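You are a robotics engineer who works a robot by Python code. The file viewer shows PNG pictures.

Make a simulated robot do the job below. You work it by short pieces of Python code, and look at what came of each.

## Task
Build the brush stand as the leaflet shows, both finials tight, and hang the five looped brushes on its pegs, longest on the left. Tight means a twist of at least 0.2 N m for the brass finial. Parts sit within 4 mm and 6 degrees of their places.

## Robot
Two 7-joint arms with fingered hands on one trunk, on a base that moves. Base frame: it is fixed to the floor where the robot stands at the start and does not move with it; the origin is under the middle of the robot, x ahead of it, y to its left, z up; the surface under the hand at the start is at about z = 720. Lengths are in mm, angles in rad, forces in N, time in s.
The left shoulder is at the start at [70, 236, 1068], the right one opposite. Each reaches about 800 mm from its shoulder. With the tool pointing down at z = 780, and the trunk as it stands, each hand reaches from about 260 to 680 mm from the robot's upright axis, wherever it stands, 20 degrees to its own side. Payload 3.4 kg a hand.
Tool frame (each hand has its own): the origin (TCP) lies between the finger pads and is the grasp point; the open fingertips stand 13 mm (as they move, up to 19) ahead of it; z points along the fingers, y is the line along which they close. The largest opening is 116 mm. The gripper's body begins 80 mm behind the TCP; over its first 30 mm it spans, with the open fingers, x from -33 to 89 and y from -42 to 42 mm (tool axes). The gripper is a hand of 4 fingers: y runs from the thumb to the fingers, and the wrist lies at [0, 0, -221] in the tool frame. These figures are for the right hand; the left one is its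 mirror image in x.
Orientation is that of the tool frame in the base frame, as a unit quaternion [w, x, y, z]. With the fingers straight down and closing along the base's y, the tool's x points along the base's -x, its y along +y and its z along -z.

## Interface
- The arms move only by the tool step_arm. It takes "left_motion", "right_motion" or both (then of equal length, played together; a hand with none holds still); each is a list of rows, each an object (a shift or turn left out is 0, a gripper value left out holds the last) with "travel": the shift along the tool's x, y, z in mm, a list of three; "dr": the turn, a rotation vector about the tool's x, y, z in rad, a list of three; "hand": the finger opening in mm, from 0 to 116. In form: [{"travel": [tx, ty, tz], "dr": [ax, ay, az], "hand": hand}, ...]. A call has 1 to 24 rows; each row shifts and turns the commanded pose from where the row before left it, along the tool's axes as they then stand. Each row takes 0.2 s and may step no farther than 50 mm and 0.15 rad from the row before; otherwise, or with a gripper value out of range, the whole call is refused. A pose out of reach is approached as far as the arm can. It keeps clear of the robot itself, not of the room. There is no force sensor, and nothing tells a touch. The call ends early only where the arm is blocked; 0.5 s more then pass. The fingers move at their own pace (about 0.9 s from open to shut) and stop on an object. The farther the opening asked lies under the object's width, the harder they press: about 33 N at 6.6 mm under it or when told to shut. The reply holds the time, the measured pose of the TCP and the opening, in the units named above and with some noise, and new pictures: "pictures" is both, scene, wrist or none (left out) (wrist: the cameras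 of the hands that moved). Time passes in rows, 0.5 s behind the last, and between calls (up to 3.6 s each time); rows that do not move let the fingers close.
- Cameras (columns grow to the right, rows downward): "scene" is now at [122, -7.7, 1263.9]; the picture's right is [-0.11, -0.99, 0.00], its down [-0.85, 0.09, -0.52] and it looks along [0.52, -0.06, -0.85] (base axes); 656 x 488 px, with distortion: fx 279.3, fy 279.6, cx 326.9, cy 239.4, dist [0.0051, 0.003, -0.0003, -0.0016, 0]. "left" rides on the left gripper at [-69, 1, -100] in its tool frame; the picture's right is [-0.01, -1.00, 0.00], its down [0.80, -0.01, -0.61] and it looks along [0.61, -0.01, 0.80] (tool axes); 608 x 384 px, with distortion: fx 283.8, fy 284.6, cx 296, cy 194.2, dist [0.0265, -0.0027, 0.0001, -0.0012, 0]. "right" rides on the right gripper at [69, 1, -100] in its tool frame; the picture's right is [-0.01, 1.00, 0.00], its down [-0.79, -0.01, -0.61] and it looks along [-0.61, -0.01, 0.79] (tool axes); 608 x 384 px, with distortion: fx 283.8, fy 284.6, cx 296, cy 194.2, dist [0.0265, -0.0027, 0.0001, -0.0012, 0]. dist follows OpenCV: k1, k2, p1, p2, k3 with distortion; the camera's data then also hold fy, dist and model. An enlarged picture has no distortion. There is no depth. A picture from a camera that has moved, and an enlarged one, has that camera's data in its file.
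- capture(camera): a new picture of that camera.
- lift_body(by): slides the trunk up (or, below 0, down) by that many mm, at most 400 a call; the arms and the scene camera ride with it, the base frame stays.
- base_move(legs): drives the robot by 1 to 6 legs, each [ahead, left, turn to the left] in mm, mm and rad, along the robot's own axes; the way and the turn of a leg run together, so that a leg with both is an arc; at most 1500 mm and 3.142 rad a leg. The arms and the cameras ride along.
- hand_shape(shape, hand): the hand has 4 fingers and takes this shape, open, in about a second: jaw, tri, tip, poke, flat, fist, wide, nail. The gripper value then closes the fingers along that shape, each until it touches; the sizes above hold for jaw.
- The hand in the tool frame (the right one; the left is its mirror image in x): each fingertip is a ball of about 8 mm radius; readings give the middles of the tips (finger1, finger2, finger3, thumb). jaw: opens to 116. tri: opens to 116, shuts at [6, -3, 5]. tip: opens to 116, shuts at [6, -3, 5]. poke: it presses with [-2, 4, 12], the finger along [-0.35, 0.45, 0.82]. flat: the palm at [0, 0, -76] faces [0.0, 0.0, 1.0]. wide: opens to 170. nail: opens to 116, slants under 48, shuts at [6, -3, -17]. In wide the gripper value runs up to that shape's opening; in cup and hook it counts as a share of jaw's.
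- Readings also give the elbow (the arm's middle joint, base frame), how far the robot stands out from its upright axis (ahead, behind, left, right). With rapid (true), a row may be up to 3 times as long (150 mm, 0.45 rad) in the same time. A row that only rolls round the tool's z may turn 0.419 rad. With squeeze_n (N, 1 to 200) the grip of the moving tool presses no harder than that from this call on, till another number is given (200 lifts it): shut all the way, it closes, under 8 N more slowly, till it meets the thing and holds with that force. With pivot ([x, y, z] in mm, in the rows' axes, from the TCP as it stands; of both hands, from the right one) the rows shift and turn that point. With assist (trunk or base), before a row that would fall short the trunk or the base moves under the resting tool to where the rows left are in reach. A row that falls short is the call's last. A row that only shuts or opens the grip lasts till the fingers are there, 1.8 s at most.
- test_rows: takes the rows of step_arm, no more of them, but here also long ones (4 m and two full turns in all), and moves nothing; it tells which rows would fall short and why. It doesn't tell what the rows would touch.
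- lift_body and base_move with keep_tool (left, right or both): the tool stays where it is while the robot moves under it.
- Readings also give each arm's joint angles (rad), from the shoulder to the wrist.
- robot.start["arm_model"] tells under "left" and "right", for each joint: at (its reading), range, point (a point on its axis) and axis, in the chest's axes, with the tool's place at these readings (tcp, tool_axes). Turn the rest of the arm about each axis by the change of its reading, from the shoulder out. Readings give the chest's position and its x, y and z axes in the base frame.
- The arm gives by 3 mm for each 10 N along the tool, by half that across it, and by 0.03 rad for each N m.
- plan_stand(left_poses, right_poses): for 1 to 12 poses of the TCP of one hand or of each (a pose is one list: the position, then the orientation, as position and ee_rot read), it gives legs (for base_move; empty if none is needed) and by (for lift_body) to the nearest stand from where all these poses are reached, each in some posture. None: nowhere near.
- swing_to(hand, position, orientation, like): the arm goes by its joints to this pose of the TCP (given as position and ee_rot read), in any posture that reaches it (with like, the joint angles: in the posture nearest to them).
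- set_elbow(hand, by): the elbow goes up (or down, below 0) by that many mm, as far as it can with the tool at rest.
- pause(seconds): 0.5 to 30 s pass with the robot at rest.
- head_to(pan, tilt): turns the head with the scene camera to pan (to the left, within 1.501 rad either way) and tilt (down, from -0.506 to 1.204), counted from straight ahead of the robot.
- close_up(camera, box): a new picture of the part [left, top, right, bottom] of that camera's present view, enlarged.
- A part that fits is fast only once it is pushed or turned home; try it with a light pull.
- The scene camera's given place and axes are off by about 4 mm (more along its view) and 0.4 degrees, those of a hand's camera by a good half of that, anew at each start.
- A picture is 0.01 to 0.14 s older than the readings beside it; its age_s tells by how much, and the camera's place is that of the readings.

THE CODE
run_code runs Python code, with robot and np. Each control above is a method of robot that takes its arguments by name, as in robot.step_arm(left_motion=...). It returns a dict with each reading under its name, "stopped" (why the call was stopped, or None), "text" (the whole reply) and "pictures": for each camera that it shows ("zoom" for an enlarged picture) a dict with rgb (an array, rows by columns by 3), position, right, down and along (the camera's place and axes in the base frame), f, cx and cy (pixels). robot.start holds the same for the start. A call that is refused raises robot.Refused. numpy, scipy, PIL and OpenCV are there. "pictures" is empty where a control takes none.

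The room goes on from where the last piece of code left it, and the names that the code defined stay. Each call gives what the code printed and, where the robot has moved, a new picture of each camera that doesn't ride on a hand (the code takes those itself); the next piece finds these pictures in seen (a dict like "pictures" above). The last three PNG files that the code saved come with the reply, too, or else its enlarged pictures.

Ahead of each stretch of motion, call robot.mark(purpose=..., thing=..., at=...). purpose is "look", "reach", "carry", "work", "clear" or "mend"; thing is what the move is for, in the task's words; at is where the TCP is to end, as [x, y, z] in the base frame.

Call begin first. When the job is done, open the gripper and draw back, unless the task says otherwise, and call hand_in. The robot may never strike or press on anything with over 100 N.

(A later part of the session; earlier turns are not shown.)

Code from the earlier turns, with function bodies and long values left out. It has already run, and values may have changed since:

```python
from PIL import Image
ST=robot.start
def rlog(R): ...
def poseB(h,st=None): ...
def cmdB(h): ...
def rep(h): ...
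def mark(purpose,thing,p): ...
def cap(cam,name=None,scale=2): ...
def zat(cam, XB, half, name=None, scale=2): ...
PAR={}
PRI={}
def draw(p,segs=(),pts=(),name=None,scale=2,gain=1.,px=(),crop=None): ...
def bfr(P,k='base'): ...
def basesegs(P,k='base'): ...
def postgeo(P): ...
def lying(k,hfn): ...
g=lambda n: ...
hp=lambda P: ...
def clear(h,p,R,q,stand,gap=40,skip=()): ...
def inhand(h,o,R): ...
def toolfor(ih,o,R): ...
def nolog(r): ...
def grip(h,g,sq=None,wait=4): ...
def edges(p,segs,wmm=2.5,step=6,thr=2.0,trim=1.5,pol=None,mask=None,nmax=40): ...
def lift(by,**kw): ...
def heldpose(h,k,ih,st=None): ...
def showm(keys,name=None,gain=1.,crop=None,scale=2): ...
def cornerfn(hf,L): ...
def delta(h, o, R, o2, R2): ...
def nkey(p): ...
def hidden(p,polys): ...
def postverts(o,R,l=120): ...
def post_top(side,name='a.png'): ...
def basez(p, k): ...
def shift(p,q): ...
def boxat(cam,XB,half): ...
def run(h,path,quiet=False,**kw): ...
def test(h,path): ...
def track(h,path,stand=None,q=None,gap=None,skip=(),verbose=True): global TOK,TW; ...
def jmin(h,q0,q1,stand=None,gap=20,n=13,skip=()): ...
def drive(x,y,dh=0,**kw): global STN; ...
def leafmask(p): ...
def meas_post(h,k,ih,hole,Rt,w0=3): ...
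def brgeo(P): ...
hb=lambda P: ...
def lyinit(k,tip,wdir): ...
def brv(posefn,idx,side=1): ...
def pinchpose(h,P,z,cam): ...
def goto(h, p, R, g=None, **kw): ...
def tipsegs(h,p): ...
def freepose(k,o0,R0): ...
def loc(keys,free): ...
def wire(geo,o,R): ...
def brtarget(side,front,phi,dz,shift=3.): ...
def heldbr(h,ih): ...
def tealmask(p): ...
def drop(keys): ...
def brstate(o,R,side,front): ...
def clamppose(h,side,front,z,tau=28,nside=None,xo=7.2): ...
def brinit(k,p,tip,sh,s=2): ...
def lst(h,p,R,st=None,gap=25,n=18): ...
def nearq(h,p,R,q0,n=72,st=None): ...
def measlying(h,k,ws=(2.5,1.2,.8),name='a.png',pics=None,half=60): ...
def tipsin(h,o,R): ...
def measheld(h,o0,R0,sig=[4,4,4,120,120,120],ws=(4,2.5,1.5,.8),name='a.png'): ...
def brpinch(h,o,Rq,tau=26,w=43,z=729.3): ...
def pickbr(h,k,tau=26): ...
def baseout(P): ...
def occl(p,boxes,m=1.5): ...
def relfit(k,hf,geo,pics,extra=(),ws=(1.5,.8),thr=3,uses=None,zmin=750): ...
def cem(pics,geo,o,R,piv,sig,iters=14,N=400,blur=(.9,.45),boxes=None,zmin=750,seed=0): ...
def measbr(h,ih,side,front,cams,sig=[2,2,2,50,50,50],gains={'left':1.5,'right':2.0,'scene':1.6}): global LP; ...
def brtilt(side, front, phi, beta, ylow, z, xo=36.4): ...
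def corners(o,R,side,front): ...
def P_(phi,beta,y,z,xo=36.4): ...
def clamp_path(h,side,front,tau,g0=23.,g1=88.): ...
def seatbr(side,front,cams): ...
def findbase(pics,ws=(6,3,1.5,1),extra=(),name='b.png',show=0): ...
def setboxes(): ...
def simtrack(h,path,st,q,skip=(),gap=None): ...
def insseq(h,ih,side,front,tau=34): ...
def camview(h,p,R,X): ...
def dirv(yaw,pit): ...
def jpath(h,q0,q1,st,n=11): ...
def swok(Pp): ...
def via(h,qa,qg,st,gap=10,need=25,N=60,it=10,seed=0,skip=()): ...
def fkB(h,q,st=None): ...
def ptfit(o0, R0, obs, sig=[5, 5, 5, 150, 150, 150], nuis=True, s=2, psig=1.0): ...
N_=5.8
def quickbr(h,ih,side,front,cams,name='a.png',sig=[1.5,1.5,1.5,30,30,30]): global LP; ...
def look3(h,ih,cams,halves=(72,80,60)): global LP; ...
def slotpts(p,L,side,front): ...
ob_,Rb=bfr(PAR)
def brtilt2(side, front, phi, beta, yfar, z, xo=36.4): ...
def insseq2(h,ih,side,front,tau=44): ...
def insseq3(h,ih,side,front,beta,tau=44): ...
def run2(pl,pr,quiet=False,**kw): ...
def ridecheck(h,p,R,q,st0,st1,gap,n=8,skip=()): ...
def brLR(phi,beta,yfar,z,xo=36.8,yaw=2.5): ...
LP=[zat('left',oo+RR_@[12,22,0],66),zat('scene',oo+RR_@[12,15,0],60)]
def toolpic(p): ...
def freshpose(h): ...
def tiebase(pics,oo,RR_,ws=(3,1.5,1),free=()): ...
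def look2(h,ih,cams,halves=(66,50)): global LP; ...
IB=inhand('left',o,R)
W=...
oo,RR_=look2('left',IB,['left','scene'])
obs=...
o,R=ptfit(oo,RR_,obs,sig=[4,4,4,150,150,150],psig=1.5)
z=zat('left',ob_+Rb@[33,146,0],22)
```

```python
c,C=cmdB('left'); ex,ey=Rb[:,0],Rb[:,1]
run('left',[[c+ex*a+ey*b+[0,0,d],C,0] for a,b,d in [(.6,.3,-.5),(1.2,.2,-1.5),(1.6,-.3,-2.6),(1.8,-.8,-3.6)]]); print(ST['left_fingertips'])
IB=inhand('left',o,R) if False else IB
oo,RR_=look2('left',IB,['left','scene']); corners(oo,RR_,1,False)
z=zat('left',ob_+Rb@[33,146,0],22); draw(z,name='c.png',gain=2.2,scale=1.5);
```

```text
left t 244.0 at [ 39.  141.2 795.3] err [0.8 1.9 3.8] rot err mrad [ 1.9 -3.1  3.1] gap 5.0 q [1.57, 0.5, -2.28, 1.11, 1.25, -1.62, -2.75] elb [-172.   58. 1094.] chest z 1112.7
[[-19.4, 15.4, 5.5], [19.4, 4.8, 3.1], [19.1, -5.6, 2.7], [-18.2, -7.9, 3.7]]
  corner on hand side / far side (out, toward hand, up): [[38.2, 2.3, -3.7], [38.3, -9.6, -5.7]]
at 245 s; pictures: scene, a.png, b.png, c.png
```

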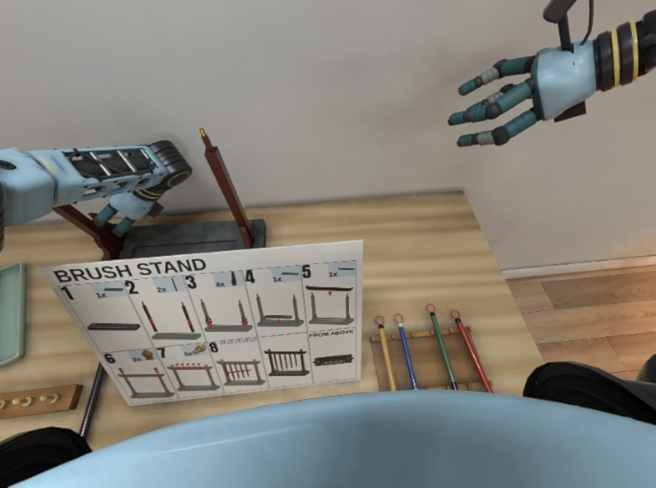

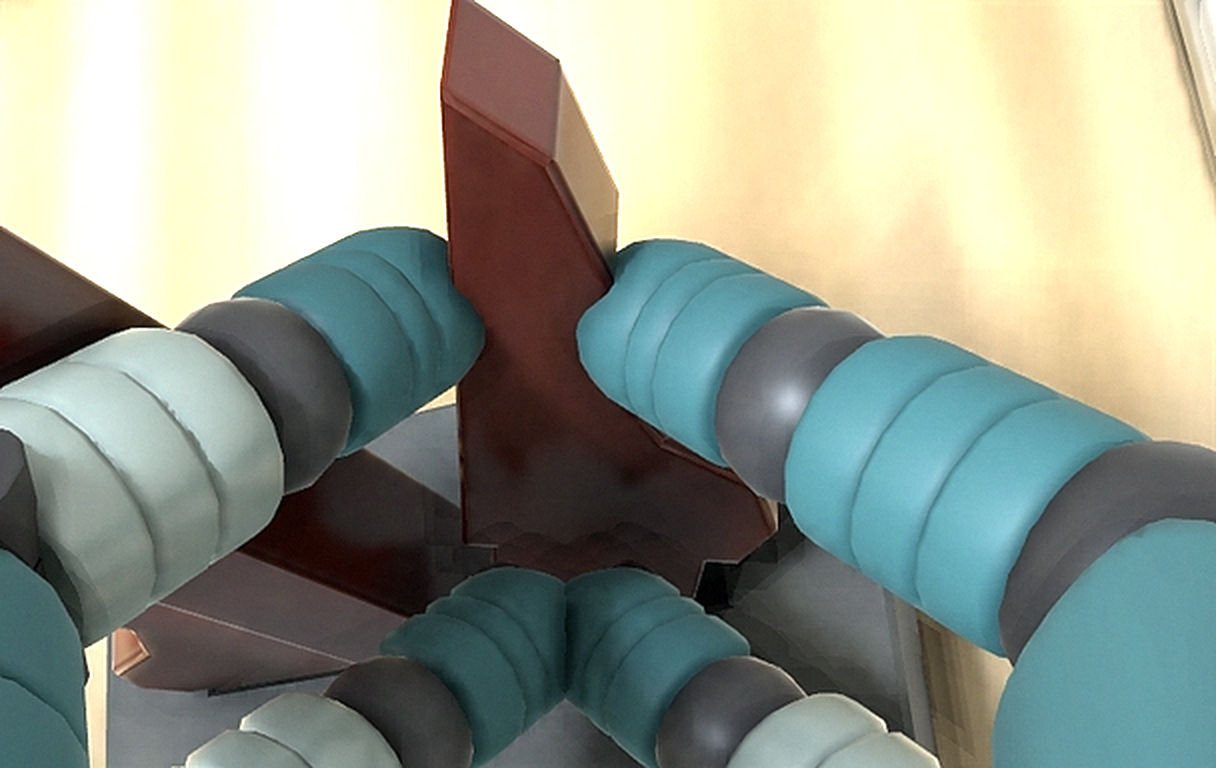

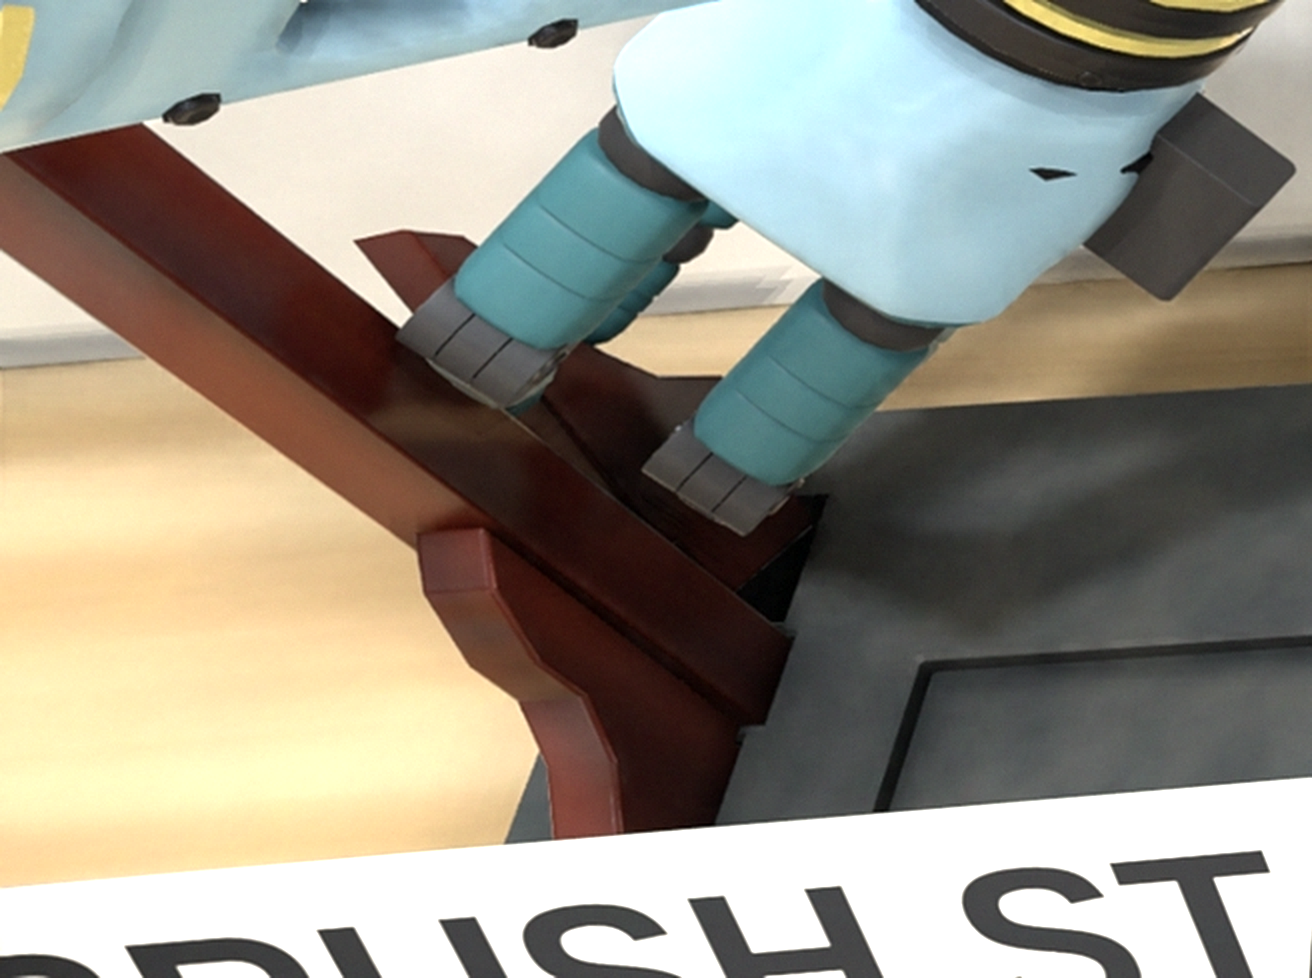

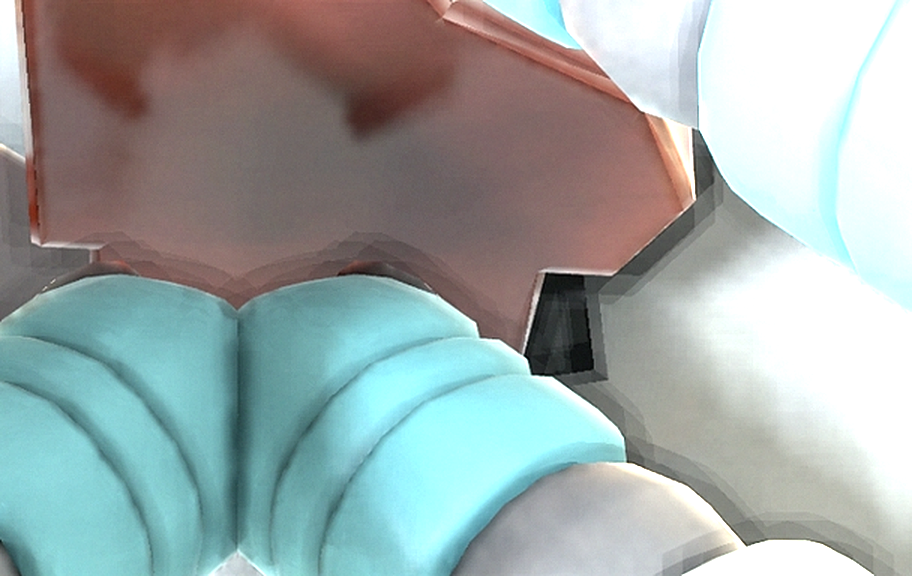

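```python
def standwire():
    ob_,Rb=bfr(PAR); S=[tuple(s) for s in baseout(PAR)]+[tuple(s) for s in basesegs(PAR)]
    for sd in (1,-1):
        for a in (-9,9):
            for b in (-9,9): S.append((ob_+Rb@[a,150*sd+b,0],ob_+Rb@[a,150*sd+b,264]))
        S.append((ob_+Rb@[0,150*sd,264],ob_+Rb@[0,150*sd,303]))
    return S
pw=zat('scene',[0,0,880],260); PAR[nkey(pw)][:]=0; draw(pw,standwire(),name='a.png',gain=1.6,scale=2)
pl_=cap('left'); PAR[nkey(pl_)][:]=0; draw(pl_,standwire(),name='b.png',gain=1.6,scale=2)
cap('right','c.png',1.5)
print(ST['text'][-900:])
```

```text
t_shape: tip
left_fingertips: [[-19.4, 15.4, 5.5], [19.4, 4.8, 3.1], [19.1, -5.6, 2.7], [-18.2, -7.9, 3.7]]
left_joint angles: [1.574, 0.504, -2.276, 1.108, 1.25, -1.623, -2.751]
left_elbow: [525.3, 20.7, 1093.6]
right_position: [750.4, -553.6, 1059.7]
right_ee_rot: [-0.238, 0.753, 0.501, 0.353]
right_finger_gap: 59.8
right_shape: jaw
right_fingertips: [[18.4, 37.6, 4.0], [-19.2, 38.0, 4.5], [-19.3, -38.0, 4.5], [17.0, -37.8, 5.8]]
right_joint angles: [0.981, 1.513, -0.675, 1.991, -0.991, 1.119, -2.18]
right_elbow: [429.1, -855.1, 1111.2]
left joints allow a turn about the tool's z of: [0.175, -5.934]
trunk travel left (down, up): [-618.0, 322.0]
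robot x, y, heading: [257.3, -362.2, 0.13]
stands out: [613.0, 263.0, 458.0, 573.0]
chest position: [257.8, -364.7, 1112.7]
chest axes: [[0.9917, 0.1284, -0.0013], [-0.1284, 0.9917, 0.0012], [0.0015, -0.0011, 1.0]]
head pan, tilt: [-0.11, 1.019]
at 245 s; pictures: a.png, b.png, c.png
```

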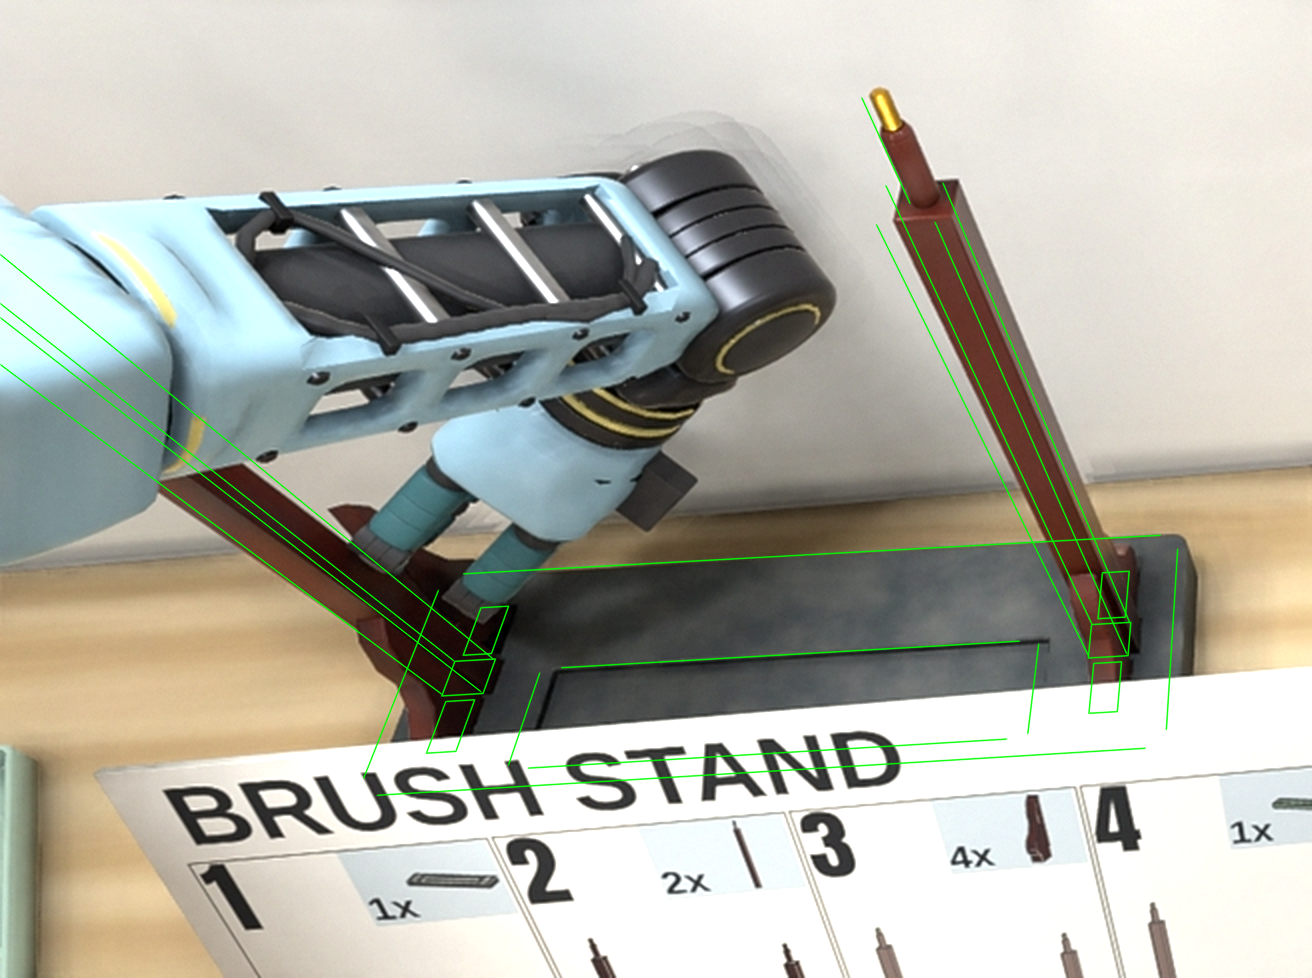

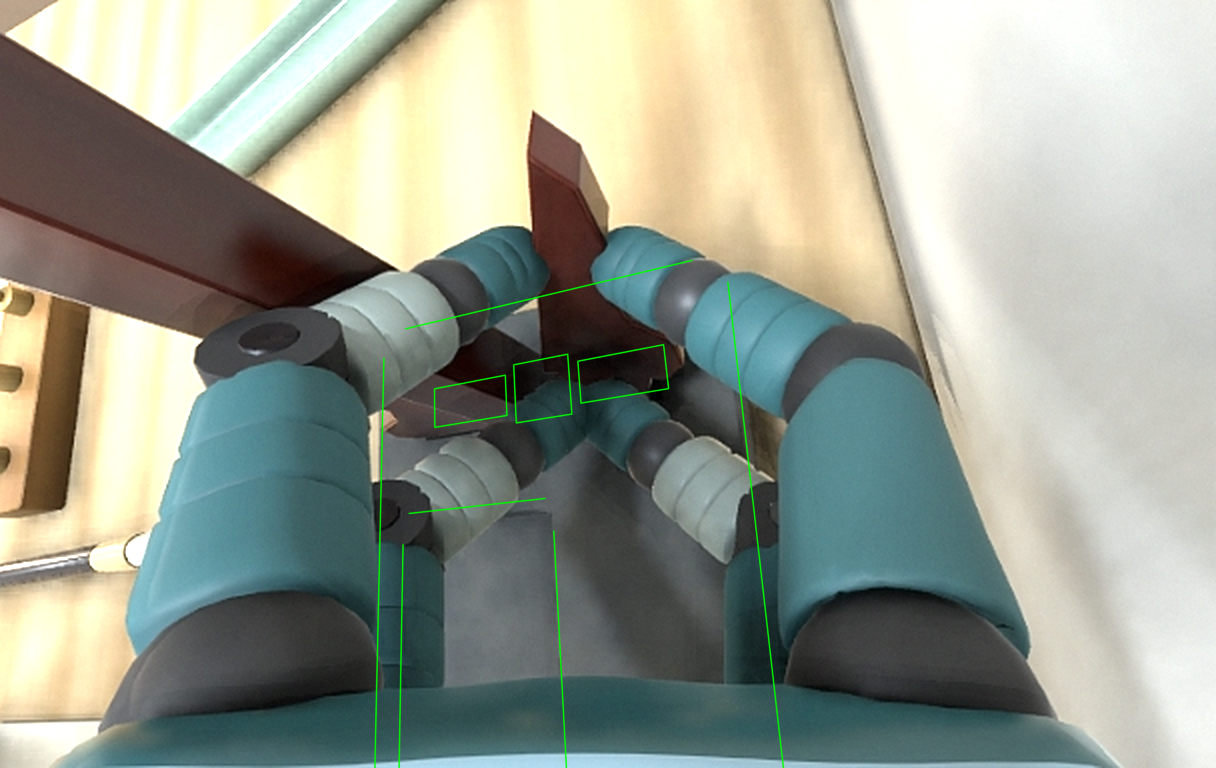

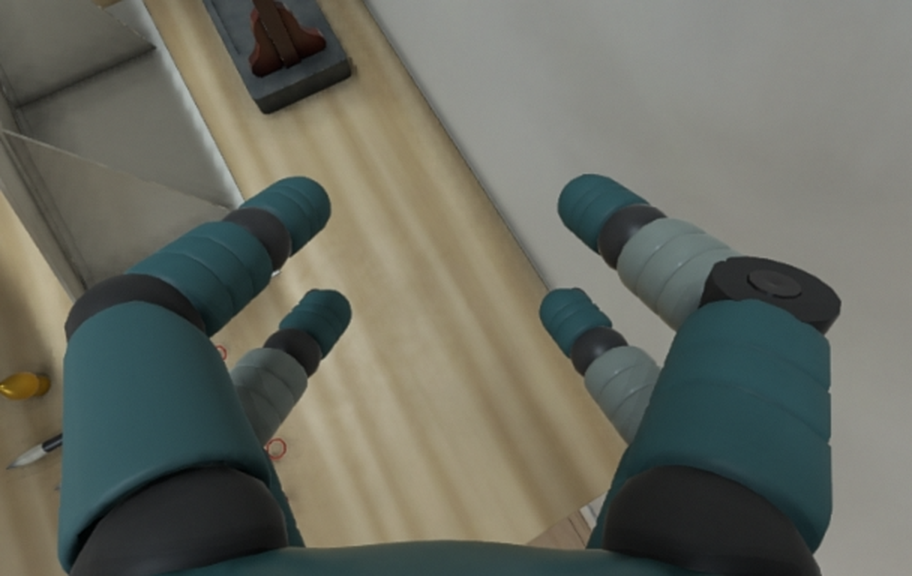

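```python
mark('mend','bracket',poseB('left')[0]+[0,-11,-3])
c,C=cmdB('left'); run('left',[[c+[-.3,0,1.5],C,0],[c+[-.6,0,3],C,0],[c+[-.8,0,3.8],C,0]]); print(ST['left_fingertips'])
PAR['base'][1]-=4; setboxes()
t,T=poseB('left'); oo,RR_=t+T@IB[0],T@IB[1]
pw=zat('scene',[0,0,750],200); rw=zat('right',ob_+[0,-150,0],120); lw=zat('left',oo+[0,0,-20],150)
PRI['base']=(PAR['base'].copy(),np.array([5,5,.2,20.]))
keys=tiebase([pw,rw,lw],oo,RR_,ws=(4,2.5,1.5,1),free=['base']); print(PAR['base'],[PAR[nkey(p)] for p in (pw,rw,lw)]); setboxes(); ob_,Rb=bfr(PAR)
showm(['r_c0','r_b0'],'c.png',1.7,scale=1.5); drop(keys)
LP=[zat('left',oo+RR_@[12,22,0],66),zat('scene',oo+RR_@[12,5,0],50)]
draw(LP[0],[tuple(s) for s in basesegs(PAR)],name='a.png',gain=2,scale=2); draw(LP[1],name='b.png',gain=2.4,scale=2);
```

```text
left t 246.6 at [ 37.3 140.  796.3] err [-0.1  0.7  1. ] rot err mrad [-3.2  2.9  0.2] gap 4.0 q [1.58, 0.51, -2.27, 1.13, 1.25, -1.63, -2.75] elb [-170.   62. 1093.] chest z 1113.0
[[-19.4, 15.4, 5.5], [19.1, 5.4, 4.9], [19.3, -4.1, 4.1], [-17.4, -9.7, 5.2]]
[  0.1  -4.5 749.4 -34.6] [array([-0.1, -0.1, -0.2,  0.7, -1.5,  0.7]), array([-0. , -0.3, -0. ,  0.9,  0.1,  0.7]), array([-0.1,  0.4,  0.1, -0.6, -0.1,  0.1])]
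at 247 s; pictures: scene, c.png, a.png, b.png
```

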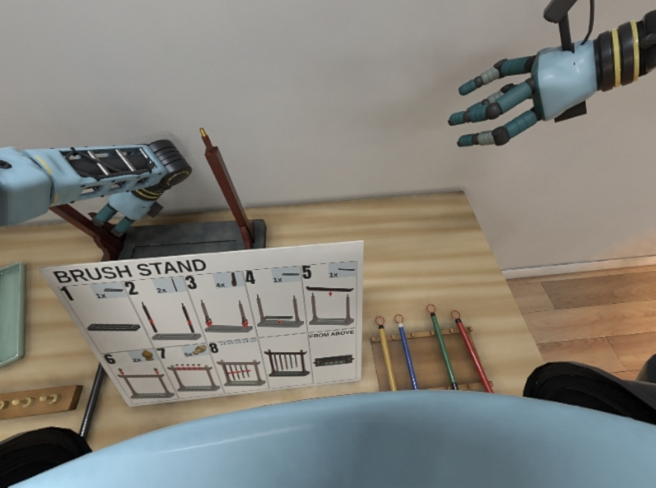

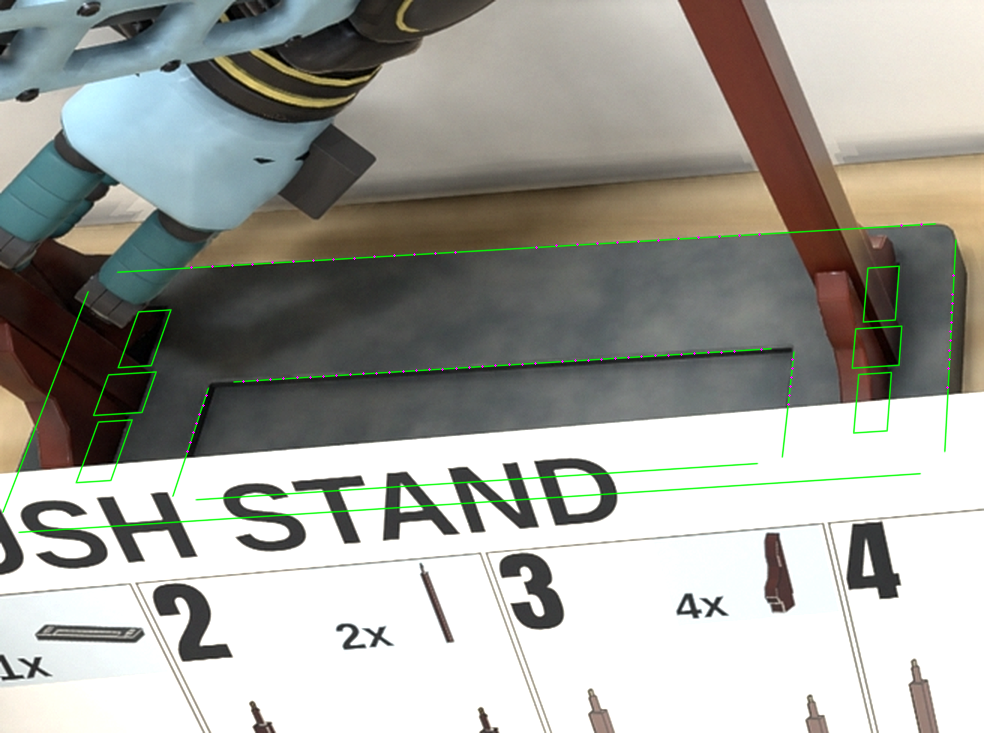

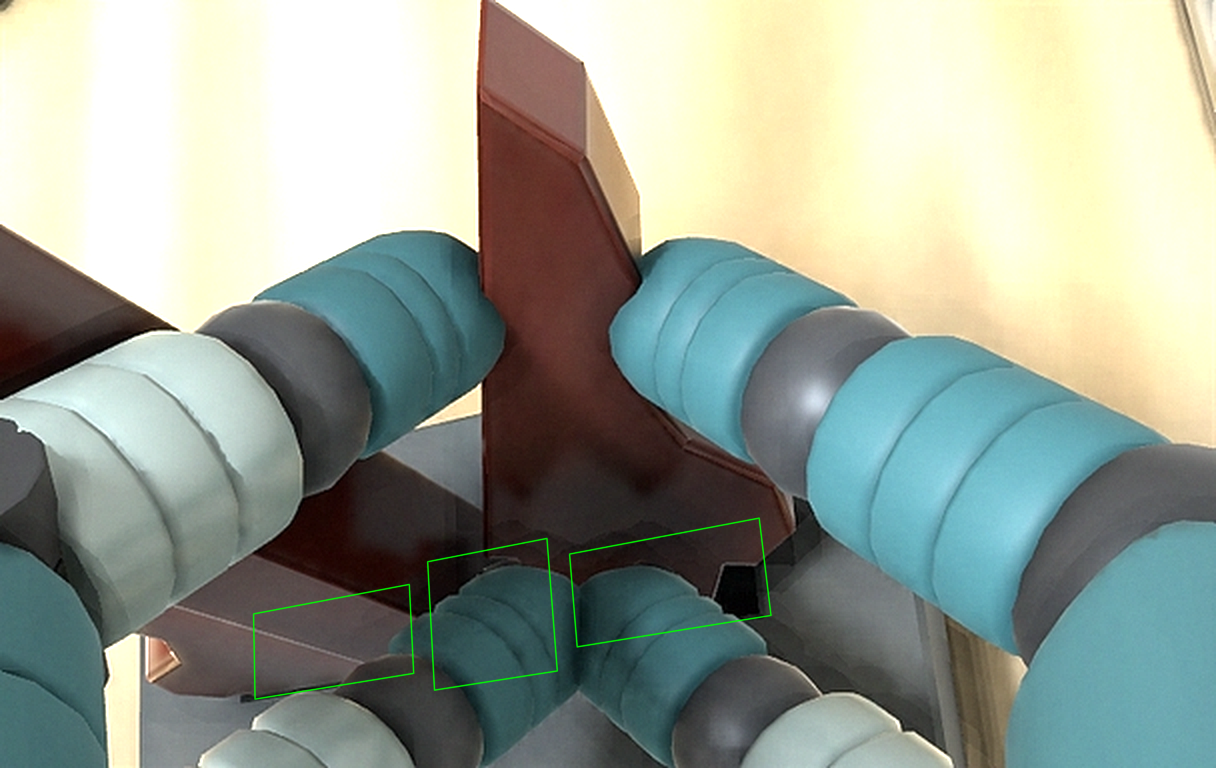

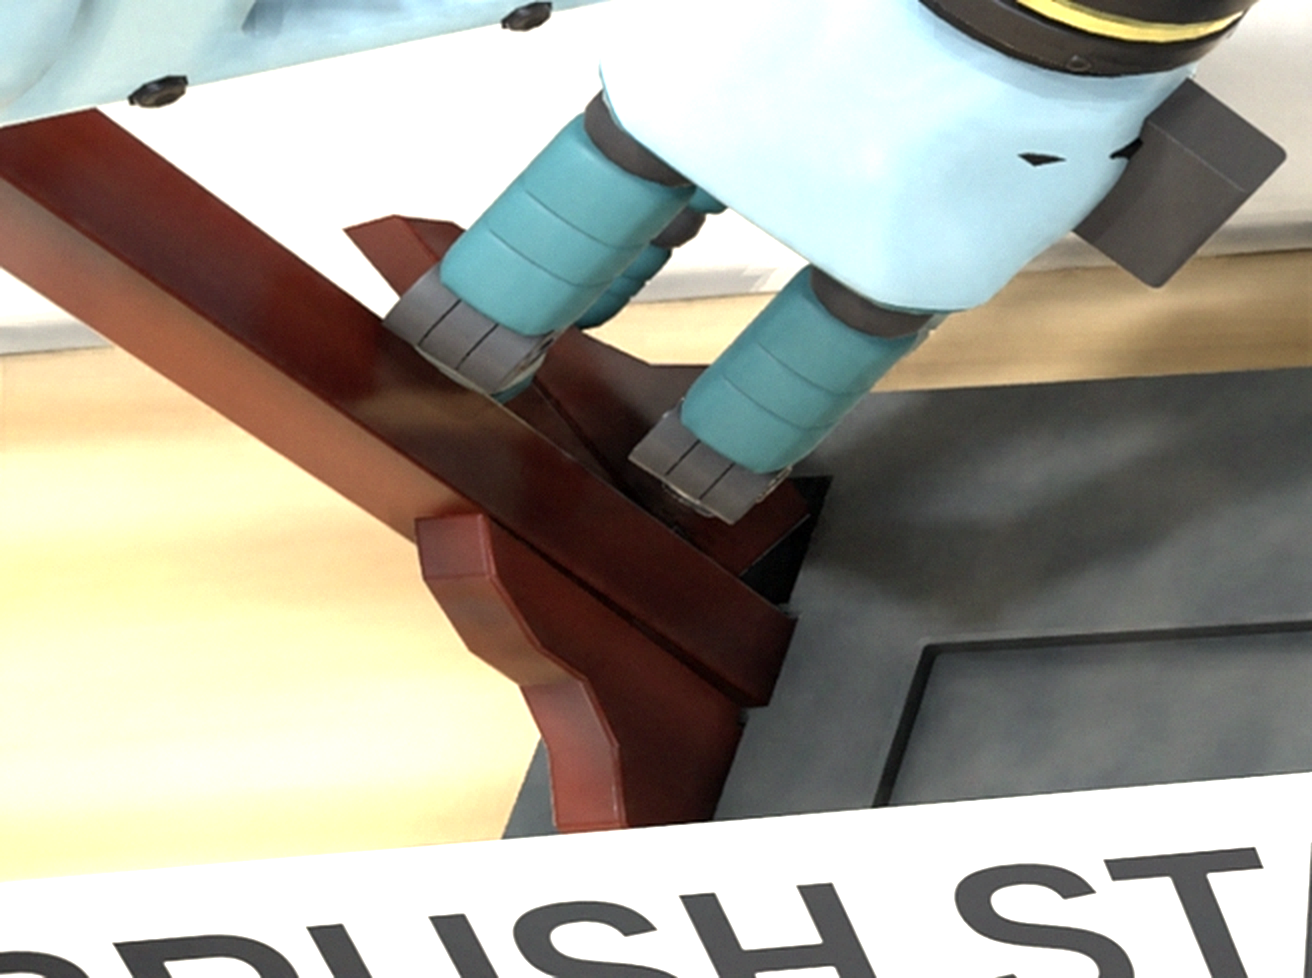

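```python
slotpts(LP[1],[((39.5,6.6),(830,477)),((12.6,6.6),(782,605))],1,False)
obs=[(LP[0],[((0,0,N_),(488,548)),((29.2,0,N_),(722,564)),((33.2,0,N_),(757,564)),((36.2,7.9,N_),(793,532)),((0,67.8,N_),(479,91)),((8.3,61.4,N_),(583,157)),((8.3,61.4,-N_),(584,62)),((14.2,48.3,-N_),(639,195))]),
(LP[1],[((0,67.8,-N_),(344,229)),((0,67.8,N_),(394,215)),((8.3,61.4,N_),(452,222)),((29.2,-13.4,N_),(810,513)),((21.4,24.6,N_),(651,364))])]
o,R=ptfit(oo,RR_,obs,sig=[6,6,6,200,200,200],psig=1.5); brstate(o,R,1,False); corners(o,R,1,False); tipsin('left',o,R)
Image.fromarray(np.hstack([draw(p,wire(brgeo(PAR),o,R)+[tuple(s) for s in basesegs(PAR)],gain=1.9,scale=1.5,crop=[210,0,760,576] if p['cam']!='scene' else [210,80,760,656]) for p in LP])).save('a.png')
```

```text
slot px res [[6.0, 3.0], [11.0, -3.0]]
  -> [[-3.0, 1.0], [2.0, -5.0]] [-0.  -0.1  0.   0.5 -0.1  0.2]
 px res [np.float64(1.5), np.float64(1.1)] k [ -2.8  -4.4   3.7 -74.5  94.7  -1.4] [ 0.2  0.5  0.3  4.6  5.7 15. ]
 outer corner [31.4  0.3 -1.5] inner corner [8.2 3.  9.5] tip [40.8 21.8 81.9] lean 26.7 sideways 13.1 yaw -5.9
  corner on hand side / far side (out, toward hand, up): [[31.4, 5.5, -0.1], [31.3, -6.1, -3.1]]
  tips in part [[-6.5, 42.2, 3.3], [5.6, 8.2, 20.0], [15.1, 8.9, 20.9], [18.7, 42.0, 4.4]]
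at 247 s; pictures: a.png
```

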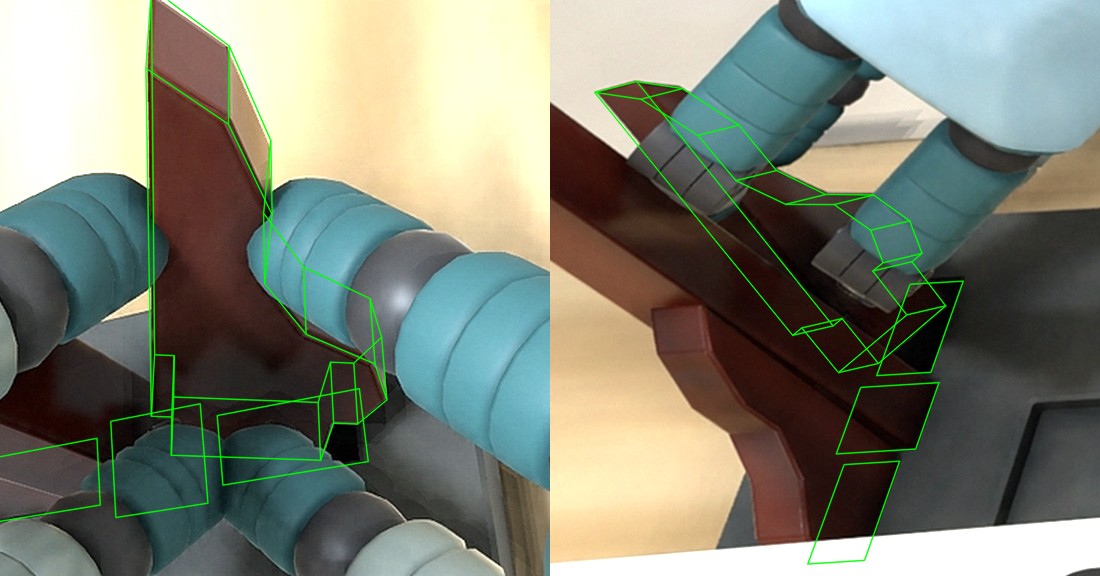

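```python
IB=inhand('left',o,R); heldbr('left',IB)
W=[delta('left',o,R,*brLR(p_,b_,y_,z_,xo=x_,yaw=0)) for p_,b_,y_,z_,x_ in [(26.2,13.5,6.1,-3,32),(25.4,11.5,6.2,-3,33),(24.6,9.5,6.3,-3,34),(23.8,7.5,6.3,-3.1,35),(23,5.5,6.3,-3.5,35.8),(22.5,3.5,6.3,-4.3,36.3),(22,2,6.2,-5.3,36.6),(22,1,6.1,-6.3,36.6)]]
pth=[[w[0],w[1],0] for w in W]; track('left',pth,skip=('table','base','brLF','brLFt')); print((W[-1][0]+W[-1][1]@[0,0,-221]).round()); assert TOK and test('left',pth)
mark('carry','bracket',W[-1][0]); run('left',pth); print(ST['left_fingertips'])
oo,RR_=look2('left',IB,['left','scene']); corners(oo,RR_,1,False)
```

```text
track 8 rows; ik fails [] end q [1.48, 0.35, -2.35, 1.0, 1.16, -1.71, -2.59] {'wall': (3, 'fore', 0), 'leaf': (17, 'fore', 7), 'postL': (0, 'held', 0), 'postR': (46, 'fore', 7)}
[ 61. -72. 880.]
every row is in reach
left t 253.2 at [ 39.3 128.1 792.3] err [0.2 0.1 4. ] rot err mrad [ 9.8 -3.9  1.4] gap 4.4 q [1.48, 0.38, -2.31, 1.03, 1.13, -1.74, -2.59] elb [-159.   30. 1069.] chest z 1110.9
[[-19.4, 15.4, 5.5], [19.2, 5.0, 3.4], [18.7, -5.8, 2.3], [-19.0, -9.6, 3.2]]
  corner on hand side / far side (out, toward hand, up): [[37.2, 5.8, -3.0], [37.2, -6.2, -3.0]]
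at 253 s; pictures: scene, a.png, b.png, c.png
```

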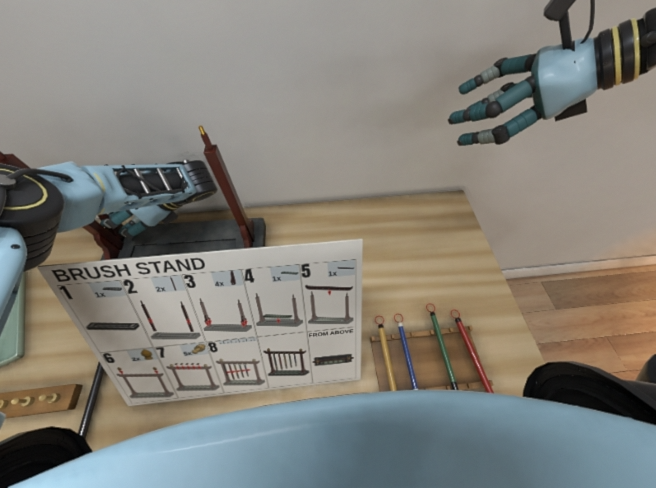

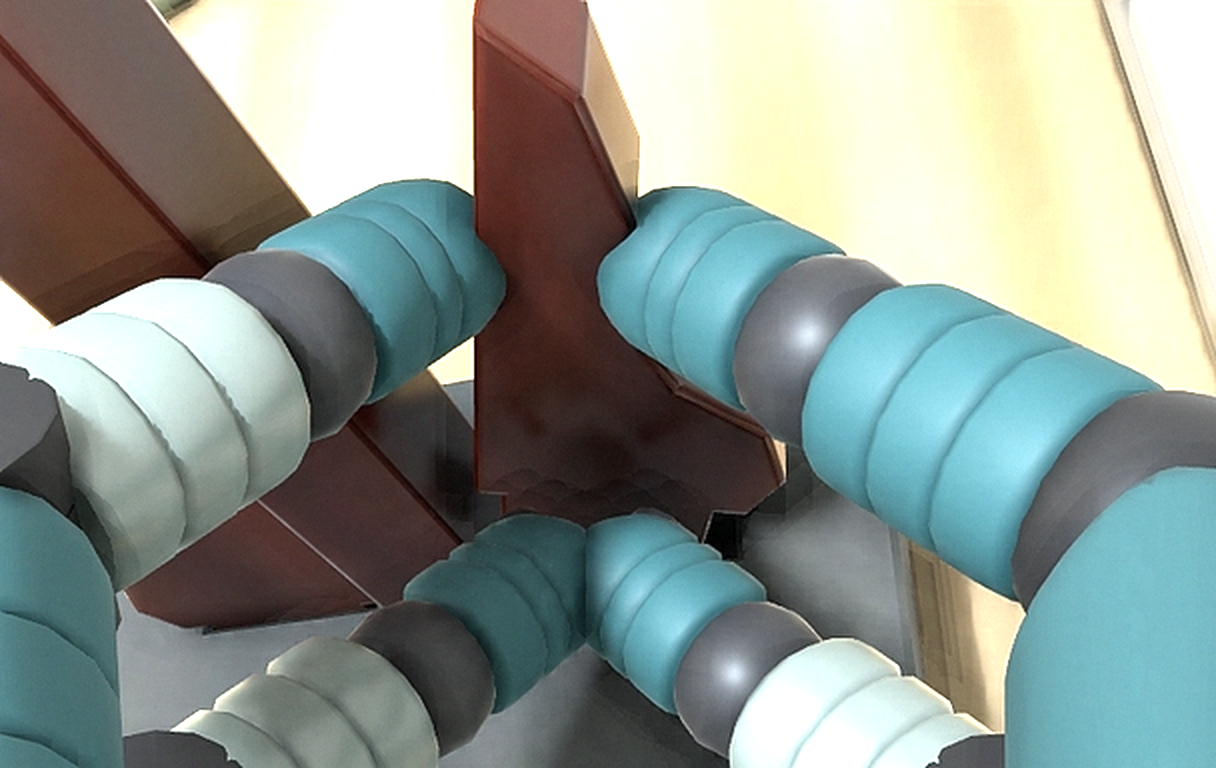

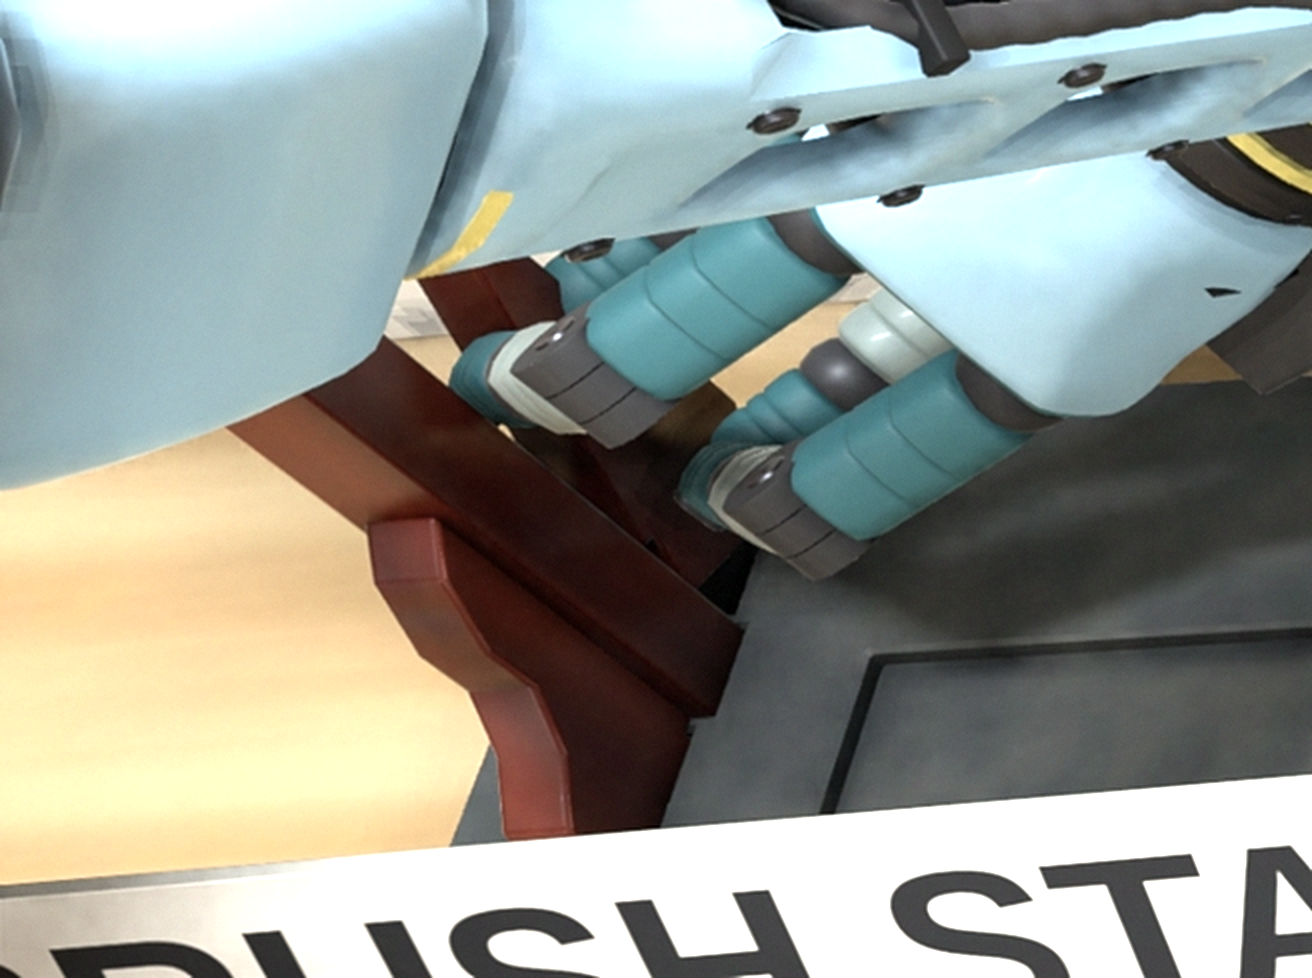

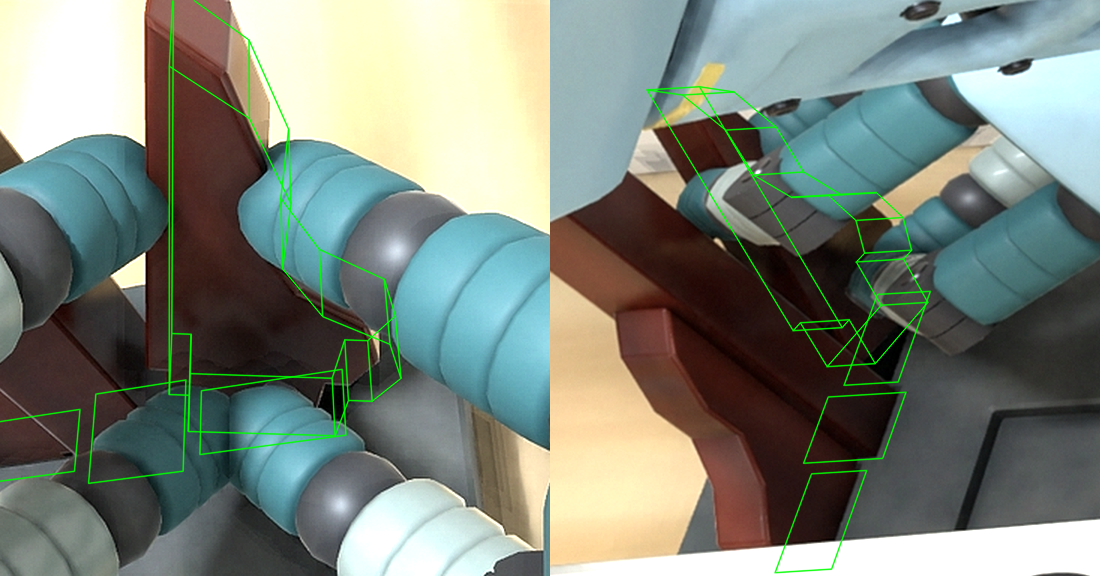

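```python
print([PAR[nkey(p)] for p in LP])
t1,T1=freshpose('left'); t,T=poseB('left'); print(t1-t,1000*rlog(T1@T.T), t1-cmdB('left')[0])
for p in LP: PAR[nkey(p)][:]=0
LP=[zat('left',oo+RR_@[12,25,0],80),zat('scene',oo+RR_@[12,5,0],50)]
draw(LP[0],[tuple(s) for s in basesegs(PAR)]+[tuple(s) for s in baseout(PAR)],name='a.png',gain=2,scale=2); draw(LP[1],name='b.png',gain=3.2,scale=2)
z=zat('left',ob_+Rb@[33,146,0],22); draw(z,name='c.png',gain=2.0,scale=1.5);
```

```text
[array([-1. , -0.3, -0.1,  0.4, -1.3,  0.7]), array([-0.2,  0.1, -0.2, -0.4, -1.7, -0.3])]
[-0.5  1.6  0.2] [-4.9  3.1 -3.7] [-0.3  1.7  4.2]
at 258 s; pictures: a.png, b.png, c.png
```

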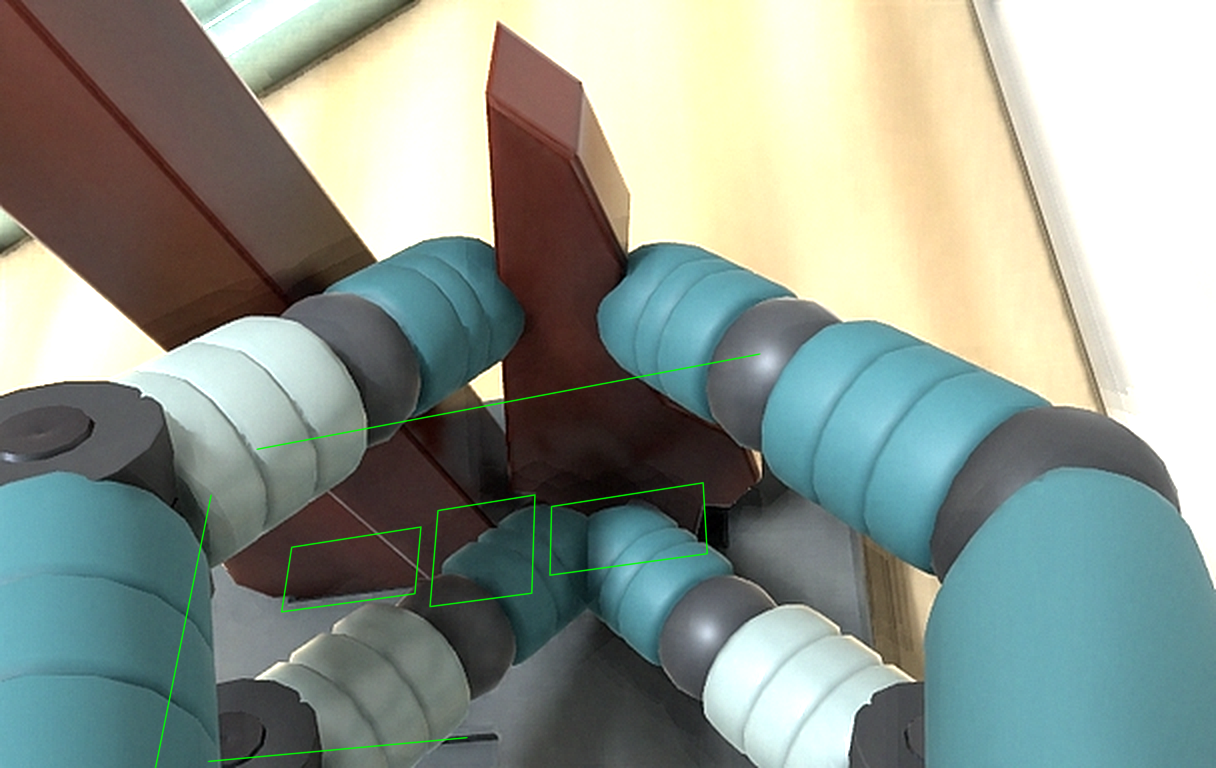

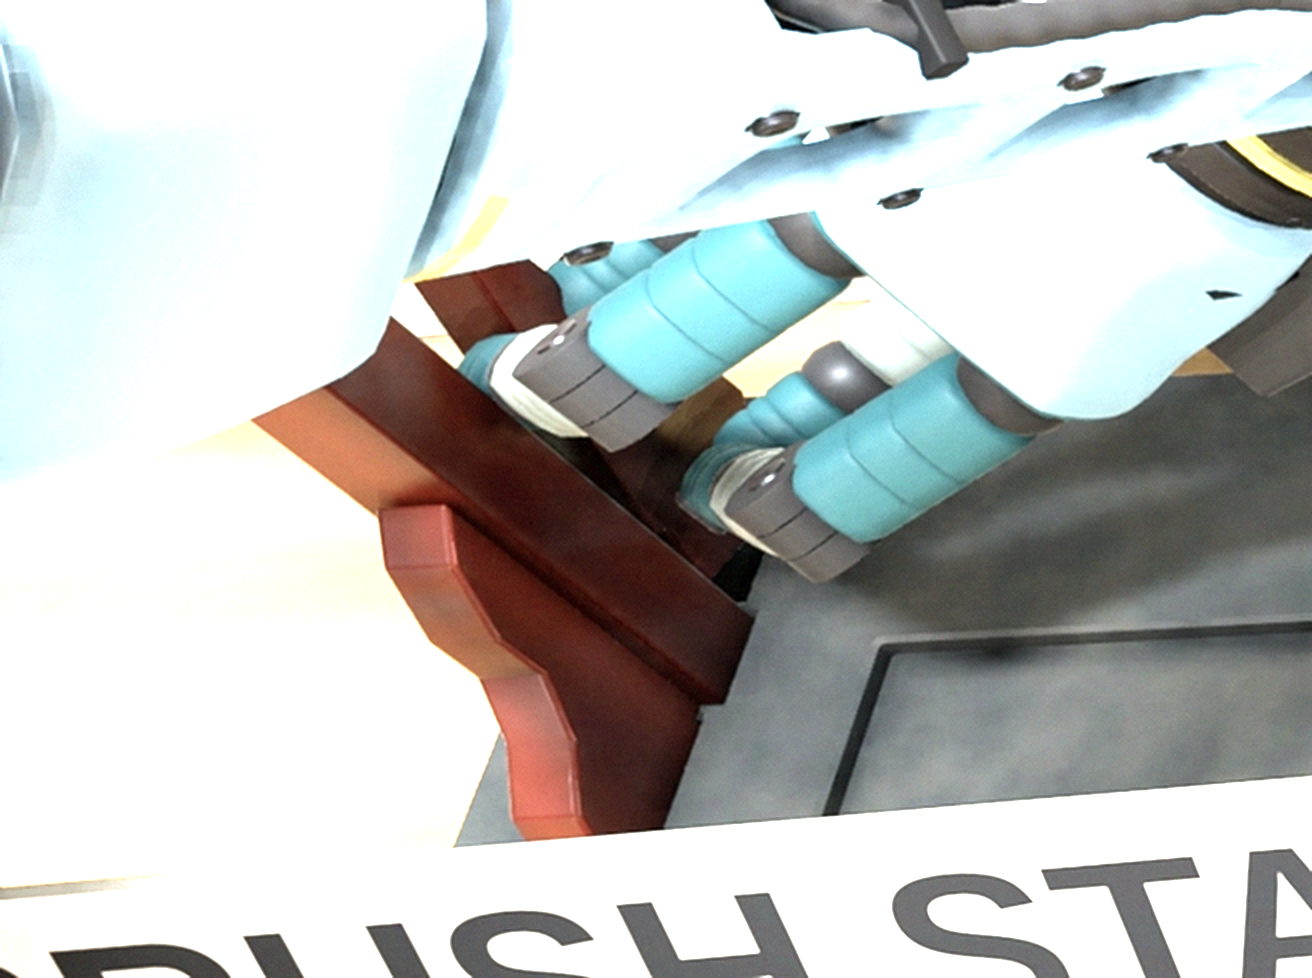

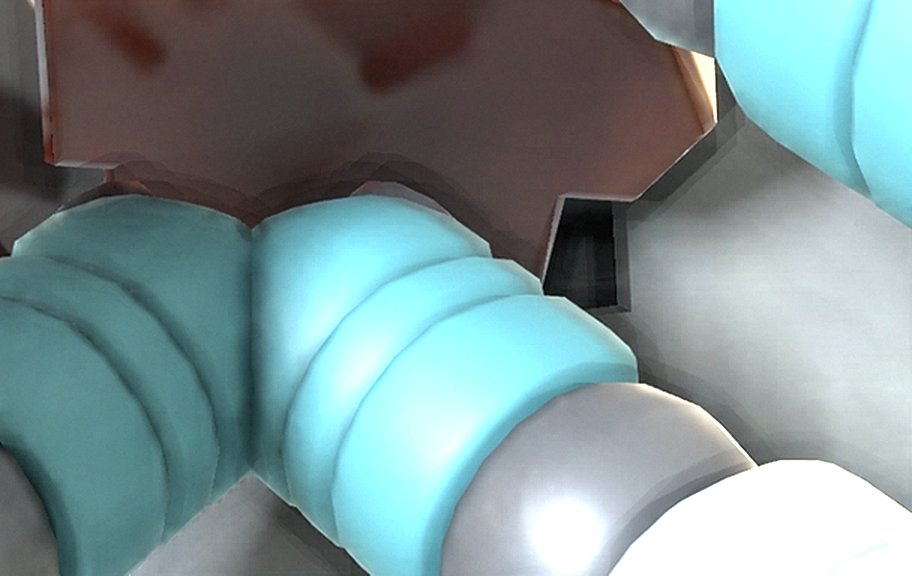

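```python
c,C=cmdB('left'); run('left',[[c+[0,0.3,-d],C,0] for d in (1.5,3,4.5,6)]); print(ST['left_fingertips'])
LP=[zat('left',oo+RR_@[12,22,0],80),zat('scene',oo+RR_@[12,5,0],50)]
draw(LP[0],name='a.png',gain=2,scale=2); draw(LP[1],name='b.png',gain=3.0,scale=2)
z=zat('left',ob_+Rb@[35,146,0],22); draw(z,name='c.png',gain=2.0,scale=1.5);
```

```text
left t 261.6 at [ 40.2 127.4 786.5] err [ 1.1 -0.9  4.2] rot err mrad [10.8 -5.2  0.4] gap 4.3 q [1.47, 0.37, -2.31, 1.01, 1.12, -1.73, -2.59] elb [-162.   28. 1064.] chest z 1110.8
[[-19.0, 11.0, 3.2], [19.2, 5.0, 3.4], [18.7, -5.8, 2.3], [-18.6, -8.4, 3.9]]
at 262 s; pictures: scene, a.png, b.png, c.png
```

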